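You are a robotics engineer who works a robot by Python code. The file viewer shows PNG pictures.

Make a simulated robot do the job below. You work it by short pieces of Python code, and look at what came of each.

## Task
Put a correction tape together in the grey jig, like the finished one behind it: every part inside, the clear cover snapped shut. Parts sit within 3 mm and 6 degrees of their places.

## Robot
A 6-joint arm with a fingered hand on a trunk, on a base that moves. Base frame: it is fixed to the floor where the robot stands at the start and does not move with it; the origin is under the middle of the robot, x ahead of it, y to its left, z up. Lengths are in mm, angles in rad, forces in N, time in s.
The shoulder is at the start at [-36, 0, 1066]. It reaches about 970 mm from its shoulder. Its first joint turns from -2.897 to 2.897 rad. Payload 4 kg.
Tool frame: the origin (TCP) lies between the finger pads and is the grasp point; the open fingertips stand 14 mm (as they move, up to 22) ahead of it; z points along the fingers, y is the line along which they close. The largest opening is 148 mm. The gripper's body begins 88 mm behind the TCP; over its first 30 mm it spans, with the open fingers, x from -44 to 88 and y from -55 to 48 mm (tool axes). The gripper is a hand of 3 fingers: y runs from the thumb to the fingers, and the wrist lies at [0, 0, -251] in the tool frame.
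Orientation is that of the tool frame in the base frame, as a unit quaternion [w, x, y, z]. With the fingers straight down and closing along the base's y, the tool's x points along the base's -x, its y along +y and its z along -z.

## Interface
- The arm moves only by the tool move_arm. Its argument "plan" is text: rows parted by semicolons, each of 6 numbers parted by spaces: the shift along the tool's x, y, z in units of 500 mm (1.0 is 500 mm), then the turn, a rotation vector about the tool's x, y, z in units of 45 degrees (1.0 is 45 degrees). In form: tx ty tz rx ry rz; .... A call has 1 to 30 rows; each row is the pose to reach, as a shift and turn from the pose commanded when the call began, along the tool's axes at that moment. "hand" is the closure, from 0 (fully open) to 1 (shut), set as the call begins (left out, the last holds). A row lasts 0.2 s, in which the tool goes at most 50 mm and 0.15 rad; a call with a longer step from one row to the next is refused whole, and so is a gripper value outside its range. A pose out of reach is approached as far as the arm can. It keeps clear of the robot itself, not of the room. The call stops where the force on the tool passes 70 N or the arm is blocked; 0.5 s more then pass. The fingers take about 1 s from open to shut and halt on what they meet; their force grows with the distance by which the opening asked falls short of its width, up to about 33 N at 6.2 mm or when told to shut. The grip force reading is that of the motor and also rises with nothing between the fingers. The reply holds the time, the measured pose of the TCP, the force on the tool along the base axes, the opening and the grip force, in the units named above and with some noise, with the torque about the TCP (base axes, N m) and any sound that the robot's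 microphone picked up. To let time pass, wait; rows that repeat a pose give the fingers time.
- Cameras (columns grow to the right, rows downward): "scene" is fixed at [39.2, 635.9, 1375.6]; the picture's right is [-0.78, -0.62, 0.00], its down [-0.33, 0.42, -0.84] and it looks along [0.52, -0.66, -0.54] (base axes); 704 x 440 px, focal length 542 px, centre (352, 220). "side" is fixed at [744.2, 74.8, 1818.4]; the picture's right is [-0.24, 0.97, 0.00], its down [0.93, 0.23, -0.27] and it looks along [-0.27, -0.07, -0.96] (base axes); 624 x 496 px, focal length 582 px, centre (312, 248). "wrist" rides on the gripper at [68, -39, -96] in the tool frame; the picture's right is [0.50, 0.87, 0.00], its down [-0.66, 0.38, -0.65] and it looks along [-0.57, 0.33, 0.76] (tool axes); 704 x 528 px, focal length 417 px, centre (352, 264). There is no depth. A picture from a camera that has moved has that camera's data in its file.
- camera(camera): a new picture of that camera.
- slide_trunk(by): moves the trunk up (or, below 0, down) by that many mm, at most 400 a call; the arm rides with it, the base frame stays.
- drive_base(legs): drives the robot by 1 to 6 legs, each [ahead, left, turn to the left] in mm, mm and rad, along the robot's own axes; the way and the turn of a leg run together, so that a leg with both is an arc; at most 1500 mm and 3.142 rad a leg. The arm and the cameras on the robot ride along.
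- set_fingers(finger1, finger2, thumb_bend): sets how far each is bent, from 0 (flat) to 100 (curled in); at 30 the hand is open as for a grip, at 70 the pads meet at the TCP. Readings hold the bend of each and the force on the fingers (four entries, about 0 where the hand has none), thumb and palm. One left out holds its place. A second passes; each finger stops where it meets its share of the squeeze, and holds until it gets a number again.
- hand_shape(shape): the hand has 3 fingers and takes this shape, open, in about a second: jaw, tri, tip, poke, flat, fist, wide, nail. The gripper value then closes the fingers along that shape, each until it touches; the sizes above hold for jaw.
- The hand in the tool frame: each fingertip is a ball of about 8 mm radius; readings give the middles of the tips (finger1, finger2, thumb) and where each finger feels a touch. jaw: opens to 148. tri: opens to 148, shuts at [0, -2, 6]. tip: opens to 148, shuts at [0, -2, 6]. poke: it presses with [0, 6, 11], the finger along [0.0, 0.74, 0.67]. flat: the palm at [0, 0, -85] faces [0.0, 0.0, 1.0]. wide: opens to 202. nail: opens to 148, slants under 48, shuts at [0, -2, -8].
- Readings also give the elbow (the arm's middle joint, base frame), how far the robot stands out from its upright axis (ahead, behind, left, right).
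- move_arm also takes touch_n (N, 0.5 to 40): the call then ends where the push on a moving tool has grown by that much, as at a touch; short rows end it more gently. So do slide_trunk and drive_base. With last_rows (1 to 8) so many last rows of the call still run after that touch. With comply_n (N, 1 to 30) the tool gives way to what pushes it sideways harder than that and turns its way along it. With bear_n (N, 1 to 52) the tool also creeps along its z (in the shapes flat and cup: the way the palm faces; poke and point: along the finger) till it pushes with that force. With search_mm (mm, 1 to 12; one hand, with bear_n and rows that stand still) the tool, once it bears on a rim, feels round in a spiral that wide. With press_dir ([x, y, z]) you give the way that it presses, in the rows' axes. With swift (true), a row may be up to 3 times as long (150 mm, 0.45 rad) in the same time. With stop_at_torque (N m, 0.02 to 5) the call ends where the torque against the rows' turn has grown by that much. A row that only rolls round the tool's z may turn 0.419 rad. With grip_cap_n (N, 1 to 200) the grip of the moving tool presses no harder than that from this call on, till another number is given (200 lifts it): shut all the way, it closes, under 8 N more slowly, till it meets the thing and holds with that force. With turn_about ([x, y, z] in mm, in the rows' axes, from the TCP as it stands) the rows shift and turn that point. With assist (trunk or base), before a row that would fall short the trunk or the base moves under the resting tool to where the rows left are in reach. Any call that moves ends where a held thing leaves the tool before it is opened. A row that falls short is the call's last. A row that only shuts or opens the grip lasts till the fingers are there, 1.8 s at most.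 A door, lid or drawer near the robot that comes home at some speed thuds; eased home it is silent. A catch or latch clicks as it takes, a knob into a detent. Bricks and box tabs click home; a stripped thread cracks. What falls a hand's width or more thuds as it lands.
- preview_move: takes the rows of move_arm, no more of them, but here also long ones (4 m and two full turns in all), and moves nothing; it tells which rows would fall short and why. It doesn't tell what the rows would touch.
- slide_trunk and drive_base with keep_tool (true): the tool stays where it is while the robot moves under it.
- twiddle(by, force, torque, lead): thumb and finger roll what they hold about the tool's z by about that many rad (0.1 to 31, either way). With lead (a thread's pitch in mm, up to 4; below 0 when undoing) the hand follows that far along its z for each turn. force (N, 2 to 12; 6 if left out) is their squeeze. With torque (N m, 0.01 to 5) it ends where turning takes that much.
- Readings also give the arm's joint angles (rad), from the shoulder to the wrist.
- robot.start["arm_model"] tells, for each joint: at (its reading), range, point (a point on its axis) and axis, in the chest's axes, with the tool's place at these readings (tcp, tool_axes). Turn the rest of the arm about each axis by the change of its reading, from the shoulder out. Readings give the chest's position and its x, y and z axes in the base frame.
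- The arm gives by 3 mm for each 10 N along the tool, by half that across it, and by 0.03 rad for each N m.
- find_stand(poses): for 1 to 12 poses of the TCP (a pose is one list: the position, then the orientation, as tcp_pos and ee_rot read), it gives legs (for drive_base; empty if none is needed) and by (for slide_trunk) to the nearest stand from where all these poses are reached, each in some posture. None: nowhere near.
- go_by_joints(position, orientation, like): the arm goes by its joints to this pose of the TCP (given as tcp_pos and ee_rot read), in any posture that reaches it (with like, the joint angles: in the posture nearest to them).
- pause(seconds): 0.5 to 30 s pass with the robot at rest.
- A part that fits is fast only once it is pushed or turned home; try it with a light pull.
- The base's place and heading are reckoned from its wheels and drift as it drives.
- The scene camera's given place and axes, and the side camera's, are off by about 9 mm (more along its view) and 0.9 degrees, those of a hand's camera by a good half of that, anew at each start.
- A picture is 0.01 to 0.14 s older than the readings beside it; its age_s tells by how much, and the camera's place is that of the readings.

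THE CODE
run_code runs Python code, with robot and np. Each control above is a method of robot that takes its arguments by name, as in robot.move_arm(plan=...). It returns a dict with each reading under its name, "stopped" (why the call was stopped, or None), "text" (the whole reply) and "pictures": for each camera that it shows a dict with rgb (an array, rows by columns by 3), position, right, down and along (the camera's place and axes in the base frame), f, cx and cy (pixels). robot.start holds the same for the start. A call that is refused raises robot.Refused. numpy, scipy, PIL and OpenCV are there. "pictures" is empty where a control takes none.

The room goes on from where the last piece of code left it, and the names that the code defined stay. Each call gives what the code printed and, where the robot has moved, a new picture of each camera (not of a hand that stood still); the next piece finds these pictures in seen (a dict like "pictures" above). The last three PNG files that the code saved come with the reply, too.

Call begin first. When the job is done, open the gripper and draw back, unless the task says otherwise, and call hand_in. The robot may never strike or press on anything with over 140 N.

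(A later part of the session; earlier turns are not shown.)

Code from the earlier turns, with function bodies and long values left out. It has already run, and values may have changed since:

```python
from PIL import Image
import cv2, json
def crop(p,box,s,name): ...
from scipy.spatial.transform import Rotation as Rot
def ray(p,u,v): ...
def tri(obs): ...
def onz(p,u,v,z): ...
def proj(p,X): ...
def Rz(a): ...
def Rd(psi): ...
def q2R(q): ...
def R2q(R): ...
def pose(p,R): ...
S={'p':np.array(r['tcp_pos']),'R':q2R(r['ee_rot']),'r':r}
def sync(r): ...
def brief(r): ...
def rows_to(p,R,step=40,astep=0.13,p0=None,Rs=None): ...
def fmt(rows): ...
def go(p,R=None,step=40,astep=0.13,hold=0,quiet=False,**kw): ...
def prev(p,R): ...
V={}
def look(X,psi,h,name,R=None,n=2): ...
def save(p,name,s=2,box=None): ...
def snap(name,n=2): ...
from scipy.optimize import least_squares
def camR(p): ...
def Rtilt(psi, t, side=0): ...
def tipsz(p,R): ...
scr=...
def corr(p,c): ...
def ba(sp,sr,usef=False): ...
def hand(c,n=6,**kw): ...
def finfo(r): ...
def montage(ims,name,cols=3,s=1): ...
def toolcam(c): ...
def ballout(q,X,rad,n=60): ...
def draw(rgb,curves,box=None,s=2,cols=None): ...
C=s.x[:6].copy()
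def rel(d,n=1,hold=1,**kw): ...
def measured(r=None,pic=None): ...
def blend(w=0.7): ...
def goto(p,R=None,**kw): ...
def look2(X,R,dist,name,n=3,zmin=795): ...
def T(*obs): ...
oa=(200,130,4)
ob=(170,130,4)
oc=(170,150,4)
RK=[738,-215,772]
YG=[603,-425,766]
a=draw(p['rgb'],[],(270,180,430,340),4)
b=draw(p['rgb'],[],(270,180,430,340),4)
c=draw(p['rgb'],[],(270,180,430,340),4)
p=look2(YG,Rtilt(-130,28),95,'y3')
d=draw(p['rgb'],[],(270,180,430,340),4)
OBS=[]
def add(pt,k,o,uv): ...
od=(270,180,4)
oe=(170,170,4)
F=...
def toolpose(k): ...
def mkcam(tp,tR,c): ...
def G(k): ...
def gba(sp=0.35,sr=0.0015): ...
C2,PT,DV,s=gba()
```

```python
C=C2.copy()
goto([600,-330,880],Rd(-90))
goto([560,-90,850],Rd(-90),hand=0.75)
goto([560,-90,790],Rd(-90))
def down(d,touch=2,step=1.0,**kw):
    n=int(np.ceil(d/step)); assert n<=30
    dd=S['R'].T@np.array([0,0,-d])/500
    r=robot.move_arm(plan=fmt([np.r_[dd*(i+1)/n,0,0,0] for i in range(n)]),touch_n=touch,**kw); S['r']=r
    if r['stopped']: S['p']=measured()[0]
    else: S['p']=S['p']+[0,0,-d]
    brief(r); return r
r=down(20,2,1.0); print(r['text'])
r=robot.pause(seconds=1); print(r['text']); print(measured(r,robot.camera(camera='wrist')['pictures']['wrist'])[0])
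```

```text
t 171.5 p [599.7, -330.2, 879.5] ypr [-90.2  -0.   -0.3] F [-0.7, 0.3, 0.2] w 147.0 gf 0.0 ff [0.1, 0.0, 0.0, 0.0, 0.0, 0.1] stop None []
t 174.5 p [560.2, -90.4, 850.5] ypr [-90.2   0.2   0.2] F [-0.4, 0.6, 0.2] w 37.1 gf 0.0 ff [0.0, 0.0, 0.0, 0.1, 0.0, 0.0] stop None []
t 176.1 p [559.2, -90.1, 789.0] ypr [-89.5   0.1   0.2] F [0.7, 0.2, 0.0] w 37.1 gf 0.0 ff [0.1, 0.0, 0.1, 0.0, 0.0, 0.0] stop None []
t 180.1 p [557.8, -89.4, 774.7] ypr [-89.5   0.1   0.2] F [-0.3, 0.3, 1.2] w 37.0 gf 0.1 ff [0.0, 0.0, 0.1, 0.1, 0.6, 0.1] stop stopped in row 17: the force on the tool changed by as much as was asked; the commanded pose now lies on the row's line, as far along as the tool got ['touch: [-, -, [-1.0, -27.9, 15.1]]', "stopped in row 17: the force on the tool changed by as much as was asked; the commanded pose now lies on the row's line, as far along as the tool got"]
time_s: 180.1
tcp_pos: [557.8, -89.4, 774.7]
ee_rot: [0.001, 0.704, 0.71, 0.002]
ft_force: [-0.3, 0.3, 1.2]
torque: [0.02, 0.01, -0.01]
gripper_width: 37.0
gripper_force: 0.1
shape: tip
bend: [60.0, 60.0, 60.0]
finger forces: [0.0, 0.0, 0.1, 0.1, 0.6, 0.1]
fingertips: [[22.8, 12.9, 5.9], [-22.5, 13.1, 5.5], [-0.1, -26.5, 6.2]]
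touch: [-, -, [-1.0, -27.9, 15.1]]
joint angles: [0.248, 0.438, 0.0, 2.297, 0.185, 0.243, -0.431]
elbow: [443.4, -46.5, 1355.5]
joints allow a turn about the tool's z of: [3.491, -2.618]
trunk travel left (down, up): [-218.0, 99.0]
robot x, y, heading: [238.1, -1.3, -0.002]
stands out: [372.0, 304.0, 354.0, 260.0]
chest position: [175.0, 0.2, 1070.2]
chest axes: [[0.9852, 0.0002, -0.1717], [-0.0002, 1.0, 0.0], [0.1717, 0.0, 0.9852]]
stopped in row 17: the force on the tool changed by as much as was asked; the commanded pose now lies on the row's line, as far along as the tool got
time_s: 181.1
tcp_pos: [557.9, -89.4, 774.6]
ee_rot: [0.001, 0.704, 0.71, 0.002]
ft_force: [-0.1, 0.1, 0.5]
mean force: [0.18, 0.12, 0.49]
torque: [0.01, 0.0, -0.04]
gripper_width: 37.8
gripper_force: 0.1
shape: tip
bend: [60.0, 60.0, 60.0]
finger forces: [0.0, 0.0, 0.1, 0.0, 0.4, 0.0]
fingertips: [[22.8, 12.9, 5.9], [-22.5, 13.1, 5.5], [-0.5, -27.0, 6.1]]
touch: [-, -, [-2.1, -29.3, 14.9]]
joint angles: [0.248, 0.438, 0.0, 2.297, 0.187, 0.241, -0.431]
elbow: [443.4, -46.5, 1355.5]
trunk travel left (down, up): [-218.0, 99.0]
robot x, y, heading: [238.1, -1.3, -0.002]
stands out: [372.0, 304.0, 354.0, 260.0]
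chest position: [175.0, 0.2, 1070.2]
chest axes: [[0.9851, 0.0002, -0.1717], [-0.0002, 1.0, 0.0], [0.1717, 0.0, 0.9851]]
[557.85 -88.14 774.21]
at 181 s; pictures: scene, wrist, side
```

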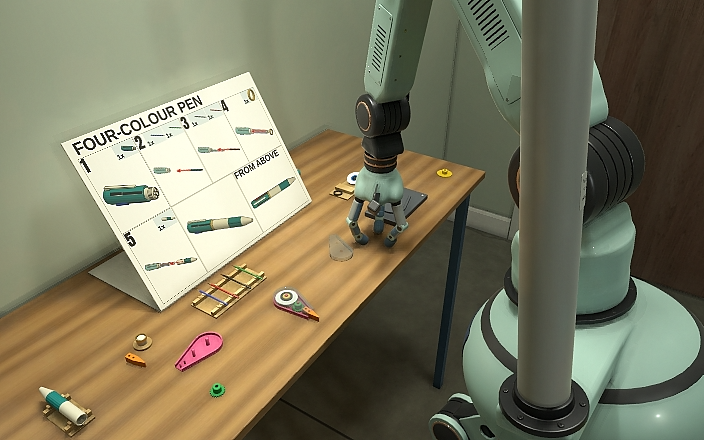

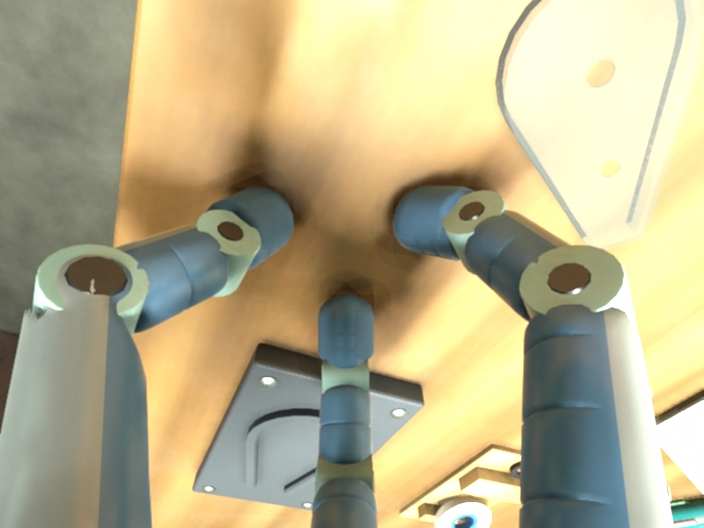

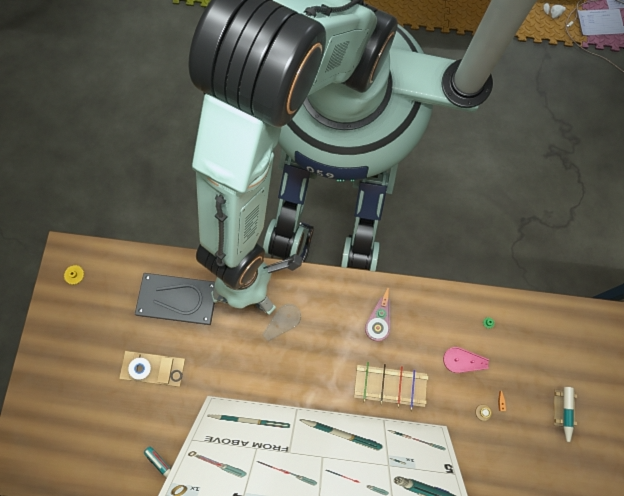

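```python
goto([560,-90,850],Rd(-90))
def GB(k):
    tp,tR=toolpose(k)
    if k in DV: d=DV[k]; tp=tp+d[:3]; tR=Rot.from_rotvec(d[3:]).as_matrix()@tR
    q=mkcam(tp,tR,C); q['rgb']=V[k]['rgb']; return q
def frame(o,ang,z=0):
    return np.array([o[0],o[1],z],float),Rz(ang)
def ortho(q,o,R,xr,yr,s=10,grid=5,z=0,curves=()):
    xs=np.arange(xr[0],xr[1],1/s)+0.5/s; ys=np.arange(yr[1],yr[0],-1/s)-0.5/s
    X,Y=np.meshgrid(xs,ys); Pw=o+X[...,None]*R[:,0]+Y[...,None]*R[:,1]+z*R[:,2]
    uv=proj(q,Pw).astype(np.float32)-0.5
    im=cv2.remap(q['rgb'],uv[...,0],uv[...,1],cv2.INTER_CUBIC)
    if grid:
        for x in np.arange(np.ceil(xr[0]/grid)*grid,xr[1],grid):
            for y in np.arange(np.ceil(yr[0]/grid)*grid,yr[1],grid):
                cv2.circle(im,(int(round((x-xr[0])*s)),int(round((yr[1]-y)*s))),3 if (x==0 and y==0) else 1,(255,0,0) if x%10==0 and y%10==0 else (0,0,255),-1)
    for c in curves:
        c=np.array(c); pts=np.stack([(c[:,0]-xr[0])*s-0.5,(yr[1]-c[:,1])*s-0.5],1)
        cv2.polylines(im,[np.round(pts*16).astype(np.int32)],False,(0,255,255),1,cv2.LINE_AA,4)
    return im
sc=np.array([PT['scr%d'%i] for i in range(4)]); JO=sc.mean(0); d=sc[0]+sc[3]-sc[1]-sc[2]; JA=np.degrees(np.arctan2(d[1],d[0])); print(JO,JA)
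ims=[ortho(GB(k),*frame(JO,JA,775),(-70,70),(-42,42),6) for k in ('jig5','jig6','jig0','jig3','jig2','jig1')]
montage(ims,'a.png',2)
d=PT['sh_pin2']-PT['sh_big']; SHA=np.degrees(np.arctan2(d[1],d[0])); print(SHA)
ims=[ortho(GB(k),*frame(PT['sh_big'],SHA,767),(-28,66),(-28,28),9) for k in ('h0','h1','h2','g2')]
montage(ims,'b.png',2)
```

```text
t 182.7 p [559.4, -89.9, 847.7] ypr [-90.3  -0.2  -0.2] F [0.2, -0.8, -0.6] w 37.8 gf 0.1 ff [0.1, 0.1, 0.0, 0.0, 0.1, 0.1] stop None []
[ 599.   -217.09  773.03] -83.83384680371634
95.89101234320837
at 183 s; pictures: scene, wrist, side, a.png, b.png
```

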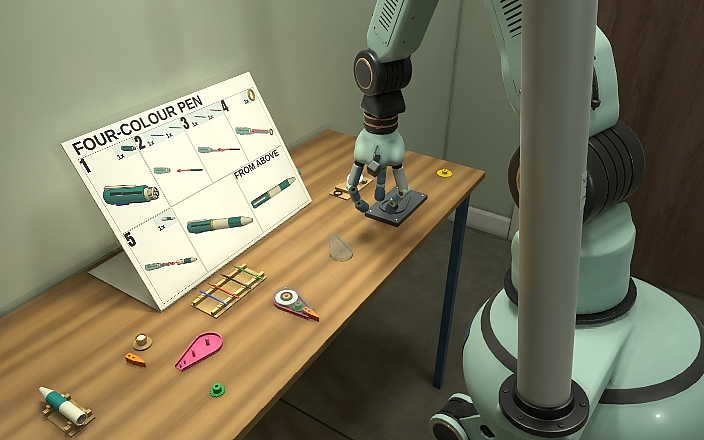

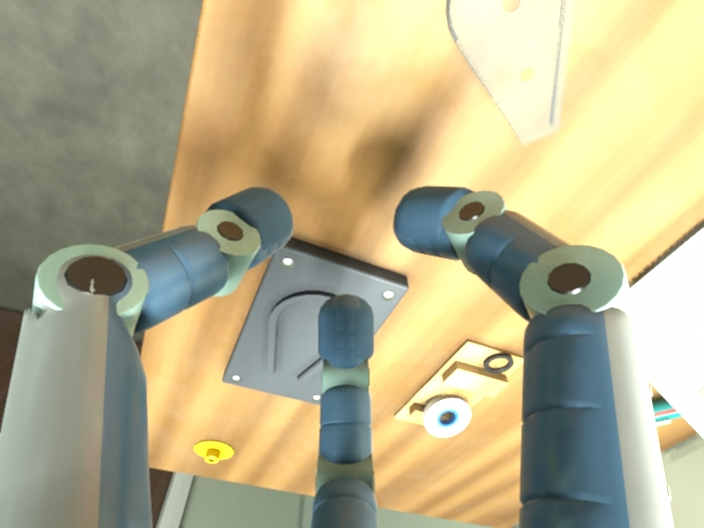

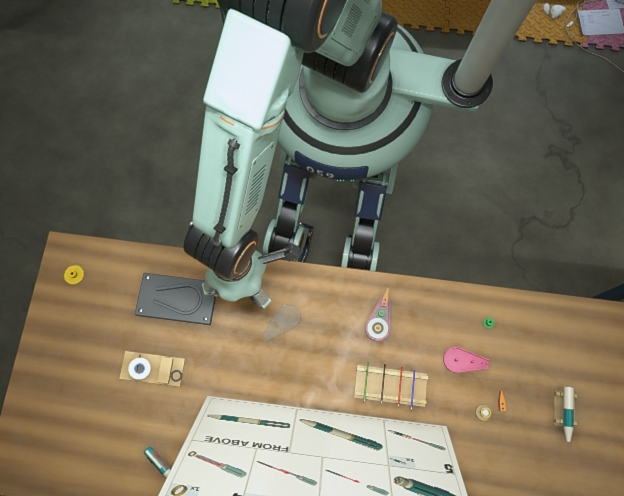

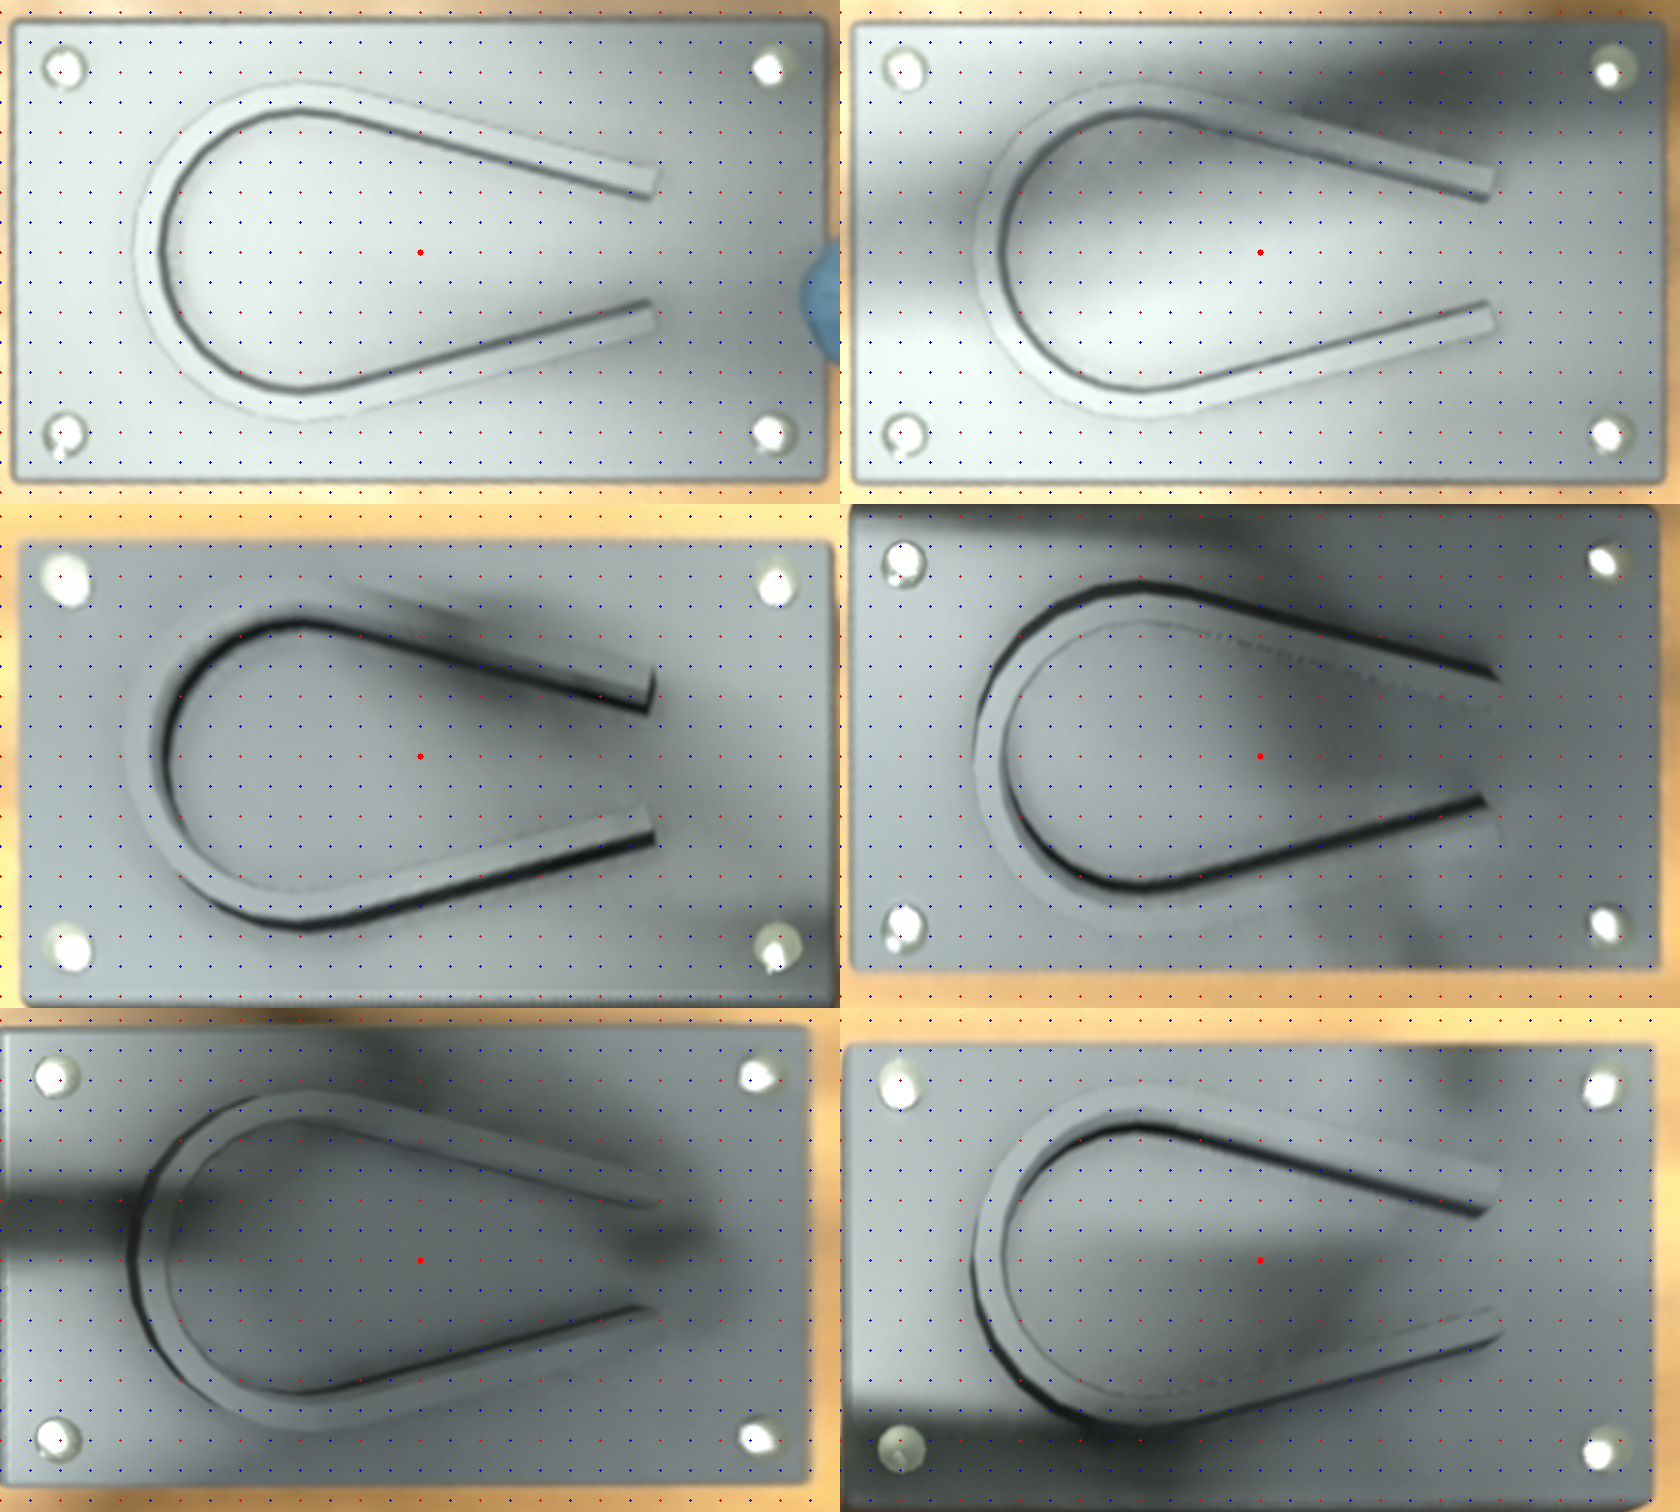

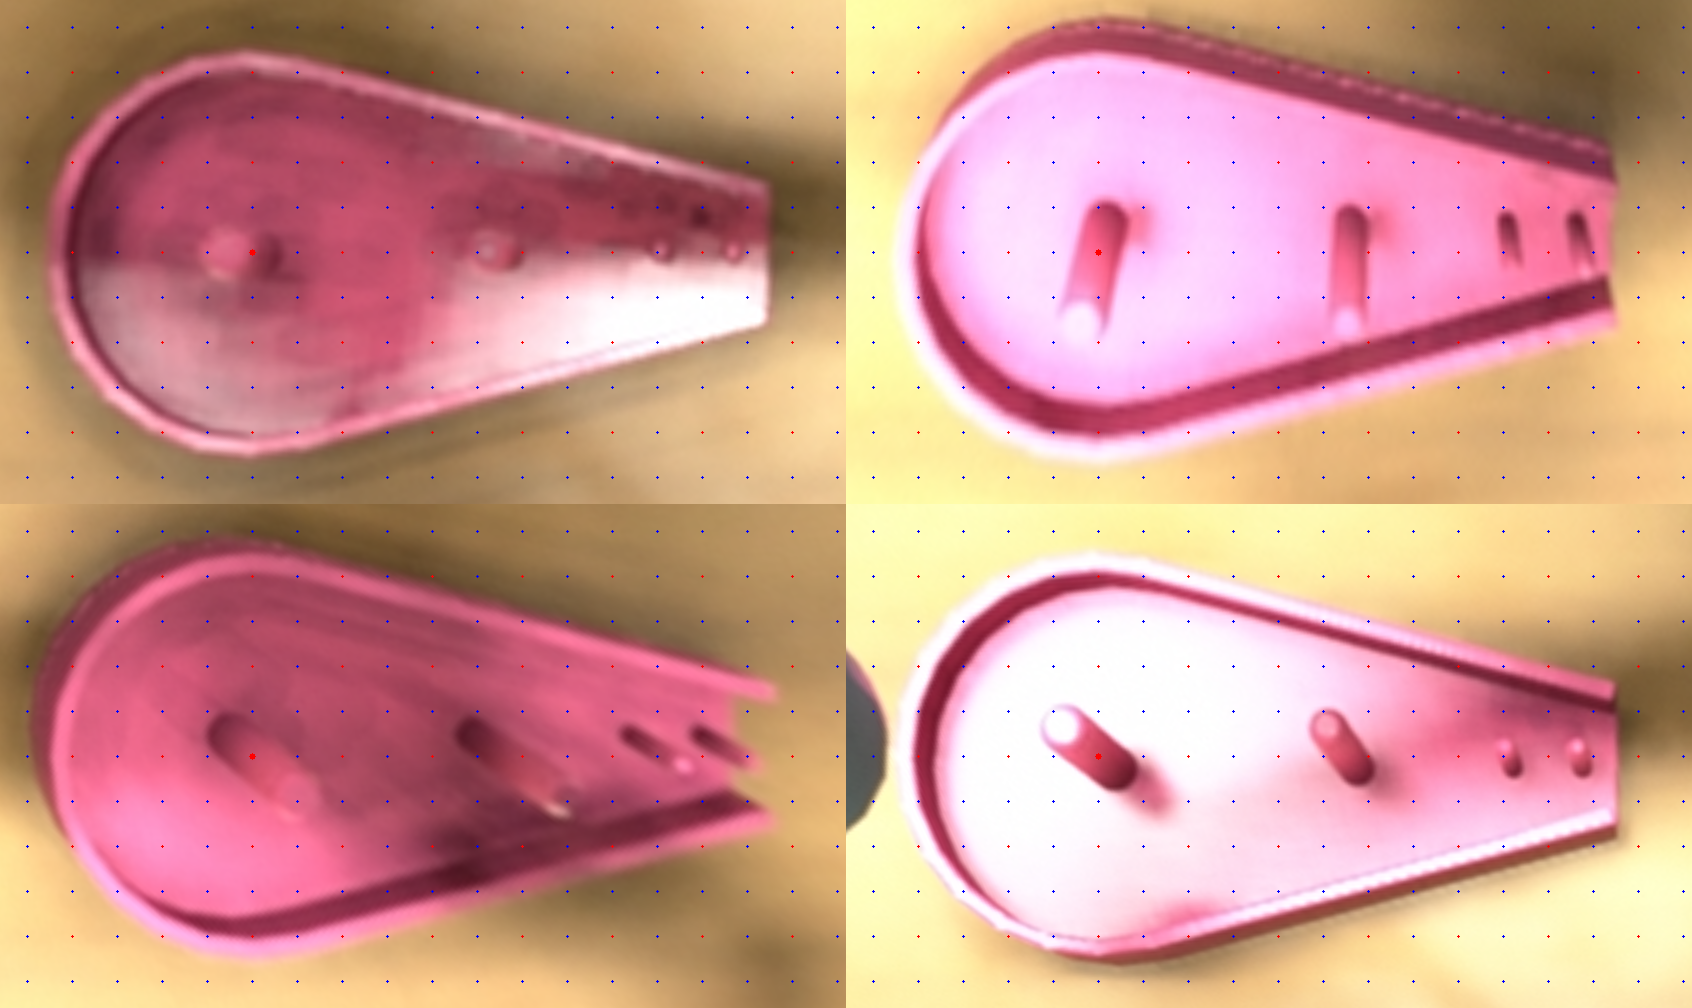

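```python
from scipy.ndimage import map_coordinates, gaussian_filter1d
def drop(R,L,hw,off=0,n=40,m=22):
    # teardrop outline: points and outward normals; tangent from (L,hw) to the circle
    a=np.arctan2(hw,L)+np.arccos(R/np.hypot(L,hw))
    t=np.linspace(a,2*np.pi-a,n); N=np.stack([np.cos(t),np.sin(t)],1); Pp=N*R
    u=np.linspace(0.04,0.96,m)[:,None]; up=np.array([L,hw])*(1-u)+Pp[0]*u; lo=(up*[1,-1])[::-1]
    Pp=np.vstack([up,Pp,lo]); N=np.vstack([np.tile(N[0],(m,1)),N,np.tile(N[-1],(m,1))])
    return Pp+N*off,N
def circ(c,r,n=36):
    t=np.linspace(0,2*np.pi,n,endpoint=False); N=np.stack([np.cos(t),np.sin(t)],1); return np.array(c)+N*r,N
def seg(a,b,n=8):
    a=np.array(a,float);b=np.array(b,float);u=np.linspace(0.15,0.85,n)[:,None];d=(b-a)/np.linalg.norm(b-a)
    return a*(1-u)+b*u,np.tile([d[1],-d[0]],(n,1))
def E(PN,z,vis='all',flip=False):
    Pp,N=PN; N=-N if flip else N
    return (np.c_[Pp,np.full(len(Pp),z)],np.c_[N,np.zeros(len(N))],vis)
def place(edges,o,R): return [(o+Pp@R.T,N@R.T,v) for Pp,N,v in edges]
def flat(edges): return np.vstack([e[0] for e in edges]),np.vstack([e[1] for e in edges]),np.concatenate([[e[2]]*len(e[0]) for e in edges])
def fingermask(rgb):
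    f=rgb.astype(int); m=((f[...,2]-f[...,0]>28)&(f[...,1]-f[...,0]>10)&(f[...,2]>=f[...,1])&(f[...,2]-f[...,1]<48)).astype(np.uint8)
    m=cv2.morphologyEx(m,cv2.MORPH_OPEN,np.ones((5,5))); return cv2.dilate(m,np.ones((7,7)))
def edgefit(qs,model,x0,searches=(5,3,2,1.5),prior=None,minG=5,masks=None,verbose=True,per=None):
    # model(x,i) -> edges in the frame of camera i
    x=np.array(x0,float); imgs=[q['rgb'].astype(float) for q in qs]; masks=masks or [fingermask(q['rgb']) for q in qs]
    for sr in searches:
        M=[]
        for i,q in enumerate(qs):
            Pp,N,vis=flat(model(x,i)); vd=q['position']-Pp; vd/=np.linalg.norm(vd,axis=1)[:,None]; fc=(vd*N).sum(1)
            ok=(vis=='all')|((vis=='front')&(fc>0.2))|((vis=='back')&(fc<-0.03))|((vis=='both')&((fc>0.2)|(fc<-0.03)))|((vis=='sil')&(fc>0.03))
            up=q.get('up',np.array([0,0,1.])); Tn=np.cross(up,N); uv=proj(q,Pp); t=proj(q,Pp+0.1*Tn)-uv; t/=np.linalg.norm(t,axis=1)[:,None]; n=np.stack([t[:,1],-t[:,0]],1)
            ok&=(uv[:,0]>6)&(uv[:,0]<698)&(uv[:,1]>6)&(uv[:,1]<522)
            ok&=masks[i][np.clip(uv[:,1].astype(int),0,527),np.clip(uv[:,0].astype(int),0,703)]==0
            ss=np.arange(-sr-1,sr+1.01,0.2); prof=0
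            for w in (-1,0,1):
                pp=uv[:,None]+ss[None,:,None]*n[:,None]+w*t[:,None]-0.5
                prof=prof+np.stack([map_coordinates(imgs[i][...,c],[pp[...,1],pp[...,0]],order=1,mode='nearest') for c in range(3)],-1)/3
            g=np.linalg.norm(gaussian_filter1d(prof,2.5,axis=1,order=1),axis=2)*5
            pk=np.zeros_like(g); pk[:,1:-1]=np.where((g[:,1:-1]>=g[:,:-2])&(g[:,1:-1]>g[:,2:]),g[:,1:-1],0); pk[:,np.abs(ss)>sr]=0
            j=np.argmax(pk*np.exp(-0.5*(ss/(sr*0.7))**2),1); ii=np.arange(len(j)); ok&=pk[ii,j]>minG
            M.append((ok,uv+ss[j][:,None]*n,n))
        def res(x):
            out=[((proj(q,flat(model(x,i))[0])-M[i][1])*M[i][2]).sum(1)[M[i][0]]/0.4 for i,q in enumerate(qs)]
            if prior: out.append(np.atleast_1d(prior(x)))
            return np.concatenate(out)
        s=least_squares(res,x,loss='cauchy',f_scale=1.5,x_scale='jac'); x=s.x
    if verbose: print('fit',np.round(x,2),'n',[int(m[0].sum()) for m in M],'medres %.2f px'%(np.median(np.abs(s.fun))*0.4))
    edgefit.M=M; return x
def showfit(q,edges,box=None,s=4,M=None,pad=18):
    Pp,N,vis=flat(edges); uv=proj(q,Pp)
    if box is None: box=(max(0,int(uv[:,0].min()-pad)),max(0,int(uv[:,1].min()-pad)),min(704,int(uv[:,0].max()+pad)),min(528,int(uv[:,1].max()+pad)))
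    im=draw(q['rgb'],[],box,s)
    for k,u in enumerate(uv):
        if M is not None and not M[0][k]: continue
        cv2.circle(im,tuple(int(round(a)) for a in ((u-box[:2])*s-0.5)*16),20,(0,255,255),-1,cv2.LINE_AA,4)
    return im
def padm(ims,name,cols=2):
    h=max(i.shape[0] for i in ims);w=max(i.shape[1] for i in ims)
    montage([cv2.copyMakeBorder(i,0,h-i.shape[0],0,w-i.shape[1],cv2.BORDER_CONSTANT) for i in ims],name,cols)
def shell_edges(R=22.2,L=57.7,hw=7.7,h=6,t=1.6,fl=1.5):
    return [E(drop(R,L,hw),0,'sil'),E(drop(R,L,hw),h,'both'),E(drop(R,L,hw,-t),h,'front',True),E(drop(R,L,hw,-t),fl,'front',True),E(seg((L,-6),(L,6)),fl,'back'),E(seg((L,-6),(L,6)),0,'sil')]
ks=('h0','h1','h2','g2'); qs=[GB(k) for k in ks]
mod=lambda x,i: place(shell_edges(*x[4:]),np.array(x[:3]),Rz(x[3]))
xs=edgefit(qs,mod,[*PT['sh_big'][:2],761,SHA,22.2,57.7,7.7,6,1.6,1.5],searches=(2,1.5,1.5))
padm([showfit(q,mod(xs,i),M=edgefit.M[i]) for i,q in enumerate(qs)],'a.png')
```

```text
fit [589.84 301.64 761.46  95.94  22.37  57.34   7.82   6.03   2.1    2.01] n [108, 211, 153, 212] medres 0.30 px
at 183 s; pictures: none, as the robot has not moved
```

View /workdir/runs/start0/a.png

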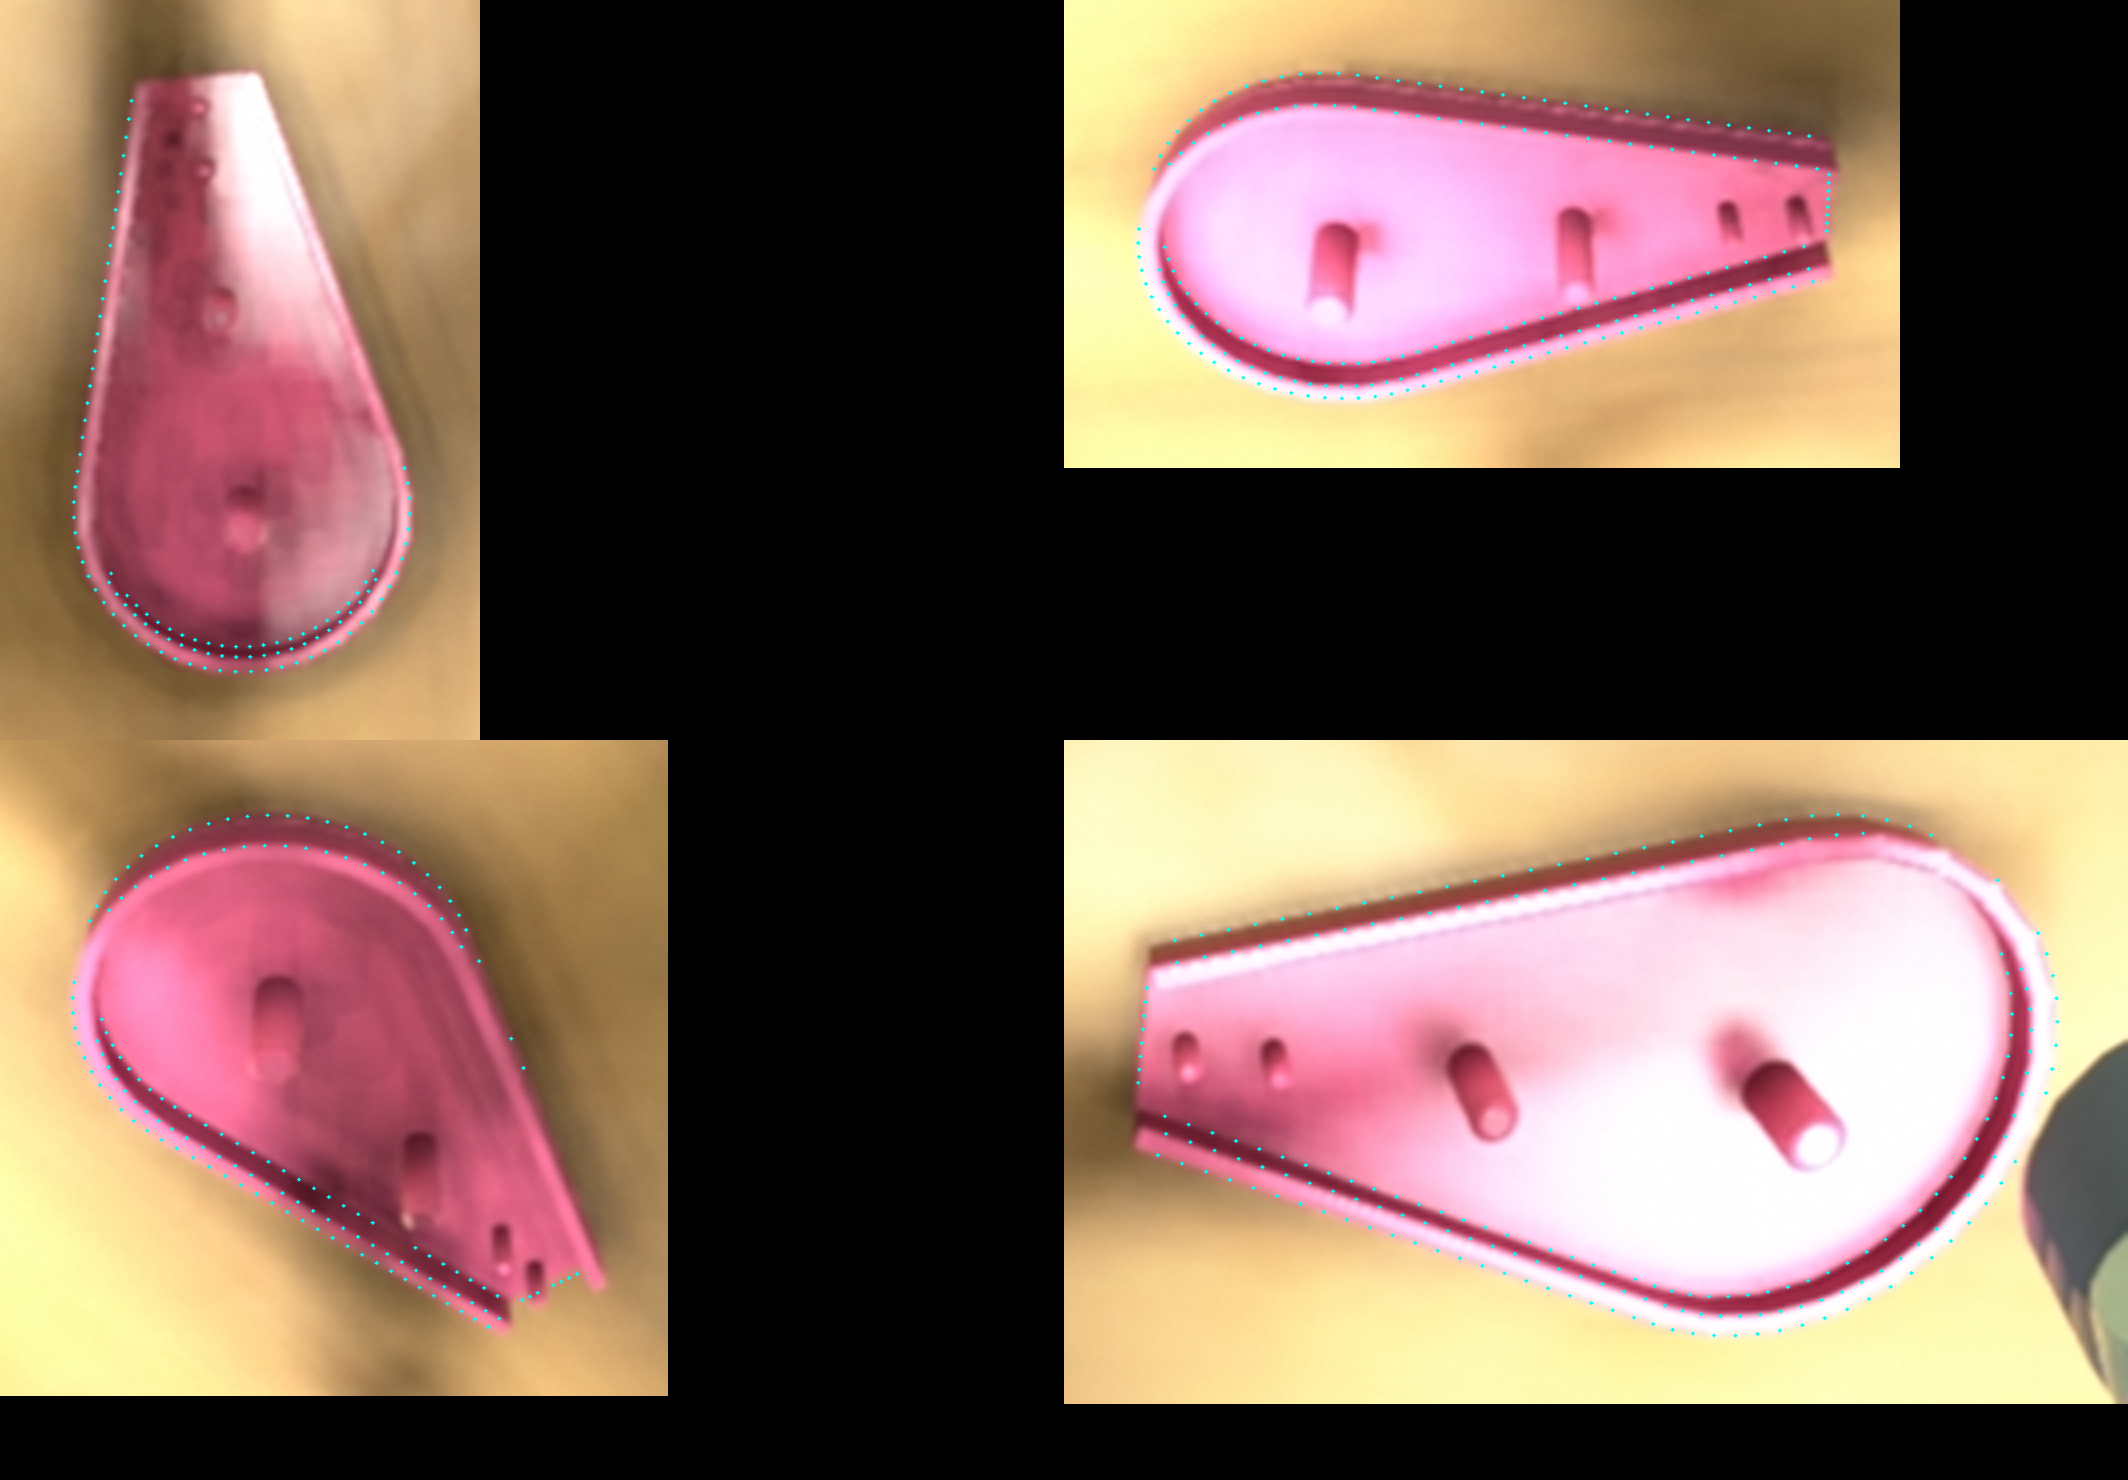

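```python
SHP=xs.copy(); ZT=761.4
def shell_edges(R=22.37,L=57.34,hw=7.82,h=6.03,t=2.1,fl=2.0):
    return [E(drop(R,L,hw),0,'sil'),E(drop(R,L,hw),h,'both'),E(drop(R,L,hw,-t),h,'front',True),E(drop(R,L,hw,-t),fl,'front',True),E(seg((L,-6),(L,6)),fl,'back'),E(seg((L,-6),(L,6)),0,'sil')]
def jig_edges(oi=0.5,ot=1.5,oo=5.6,h=3,a0=-48.3,a1=87.7,b=38.7,hb=0):
    D=lambda o: drop(22.37,57.34,7.82,o)
    return [E(D(oo),0,'front'),E(D(oo),h,'front'),E(D(ot),h,'front',True),E(D(oi),0,'front',True),
      E(seg((a0,-b),(a1,-b),16),hb,'back'),E(seg((a1,-b),(a1,b),12),hb,'back'),E(seg((a1,b),(a0,b),16),hb,'back'),E(seg((a0,b),(a0,-b),12),hb,'back')]
ks=('jig0','jig1','jig2','jig3','jig4','jig7'); qs=[GB(k) for k in ks]
mod=lambda x,i: place(jig_edges(*x[4:]),np.array(x[:3]),Rz(x[3]))
o=JO+Rz(JA)@[-19.7,0,0]
nomask=[np.zeros((528,704),np.uint8)]*6
xj=edgefit(qs,mod,[o[0],o[1],772.2,JA,0.5,1.5,5.6,3,-48.3,87.7,38.7,0],searches=(2,1.5,1.5),masks=nomask)
padm([showfit(q,mod(xj,i),M=edgefit.M[i],s=2) for i,q in enumerate(qs)],'a.png')
print(Rz(JA).T@(xj[:3]-JO))
goto([560,150,870],Rd(-40),hand=0.4)
goto([*SHP[:2],815],Rd(5.9))
p=snap('h3',3); q=G('h3')
mod=lambda x,i: place(shell_edges(),np.array([x[0],x[1],ZT]),Rz(x[2]))
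x=edgefit([q],mod,[*SHP[:2],SHP[3]]); Image.fromarray(showfit(q,mod(x,0),M=edgefit.M[0])).save('b.png')
```

```text
fit [ 596.84 -197.56  773.09  -83.76    0.41   -0.31    5.72    3.25  -48.33   88.05   38.7    -0.27] n [194, 173, 126, 194, 139, 180] medres 0.26 px
[-19.65  -0.05   0.06]
t 185.3 p [562.0, 150.6, 868.8] ypr [-40.    0.1   0.2] F [1.0, 0.5, 0.0] w 88.2 gf 0.1 ff [0.1, 0.0, 0.0, 0.0, 0.1, 0.0] stop None []
t 187.9 p [589.0, 300.3, 815.5] ypr [5.8 0.3 0. ] F [0.6, -0.8, 0.3] w 88.2 gf 0.1 ff [0.0, 0.1, 0.1, 0.0, 0.0, 0.0] stop None []
fit [590.36 301.31  96.06] n [197] medres 0.30 px
at 188 s; pictures: scene, wrist, side, a.png, b.png
```

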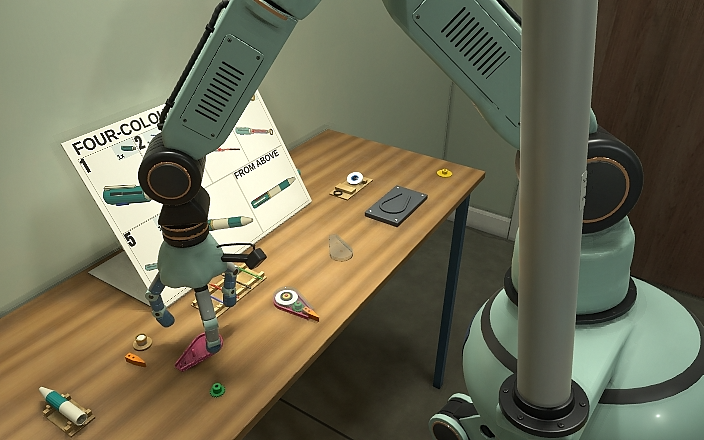

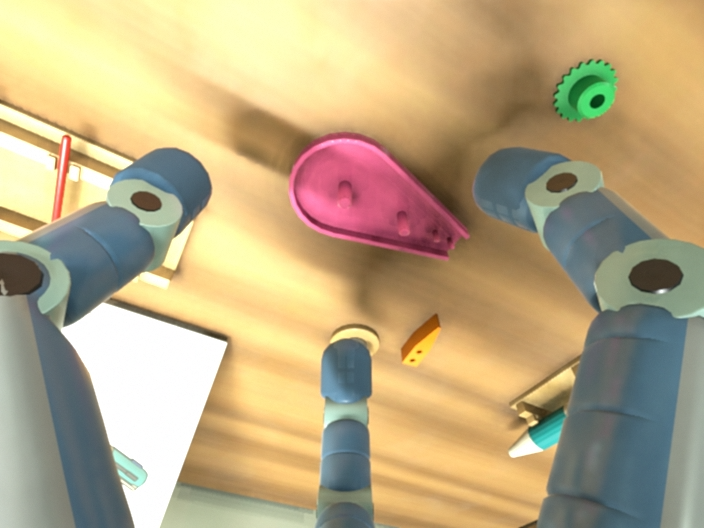

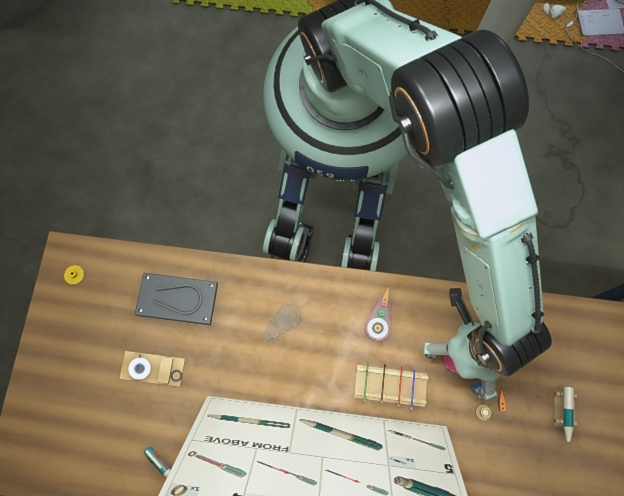

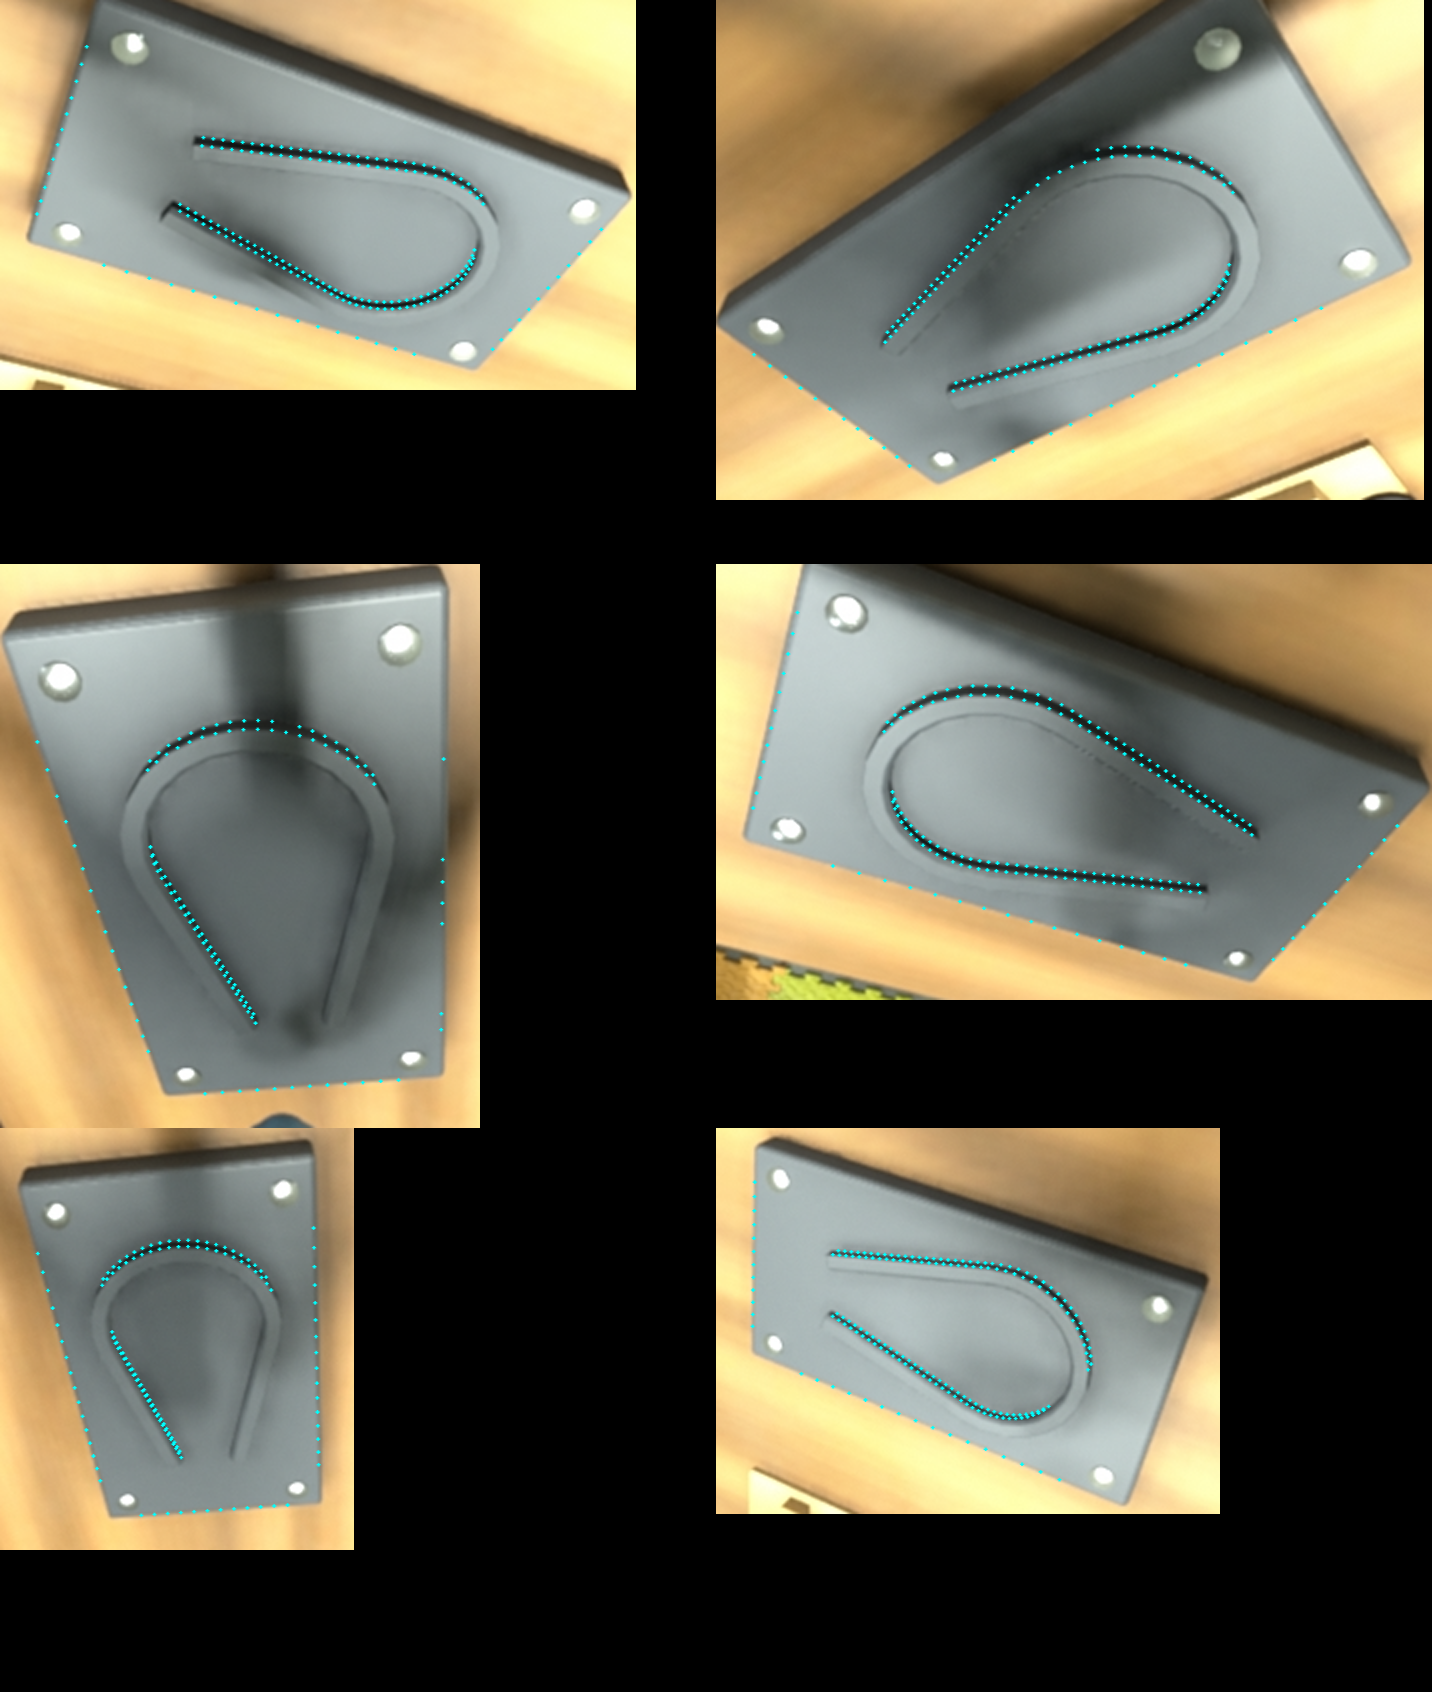

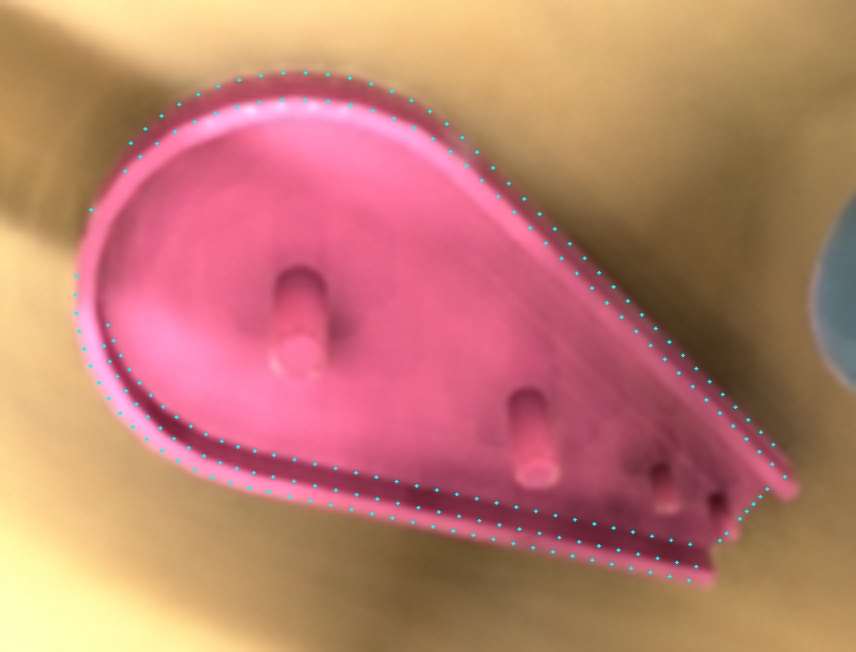

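```python
JP=np.array([596.84,-197.56,773.1]); JA=-83.8
def clo(r): return (82-r)/74.
def tcam(name):
    q=toolcam(C); q['rgb']=V[name]['rgb']; q['up']=np.array([0,0,-1.]); return q
def mv(d,dpsi=0,step=4,hold=2,**kw):
    return go(S['p']+np.array(d,float),Rz(dpsi)@S['R'],step=step,hold=hold,**kw)
c=np.array([590.1,301.5])+0.8*np.array([np.cos(np.radians(96)),np.sin(np.radians(96))])
hand(clo(38),n=3,grip_cap_n=8)
goto([*c,783],Rd(6),step=10)
r=down(12,1.5,0.6)
p=snap('h4',2); q=G('h4')
x=edgefit([q],mod,[*SHP[:2],SHP[3]]); tp=toolpose('h4')[0]; print(tp, x[:2]-tp[:2]); Image.fromarray(showfit(q,mod(x,0),M=edgefit.M[0])).save('b.png')
```

```text
t 191.2 p [590.6, 300.9, 783.2] ypr [ 5.8 -0.3 -0.2] F [-0.2, 0.5, -0.8] w 60.4 gf 0.0 ff [0.0, 0.0, 0.1, 0.0, 0.0, 0.0] stop None []
t 195.1 p [591.1, 302.5, 774.5] ypr [ 5.8 -0.3 -0.1] F [0.6, -0.7, -0.3] w 60.4 gf 0.1 ff [0.4, 0.0, 0.0, 0.0, 0.0, 0.1] stop stopped in row 17: the force on the tool changed by as much as was asked; the commanded pose now lies on the row's line, as far along as the tool got ['touch: [[32.3, 18.7, 14.8], -, -]', "stopped in row 17: the force on the tool changed by as much as was asked; the commanded pose now lies on the row's line, as far along as the tool got"]
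fit [590.06 301.81  96.09] n [199] medres 0.32 px
[590.94 303.02 775.06] [-0.88 -1.21]
at 195 s; pictures: scene, wrist, side, b.png
```

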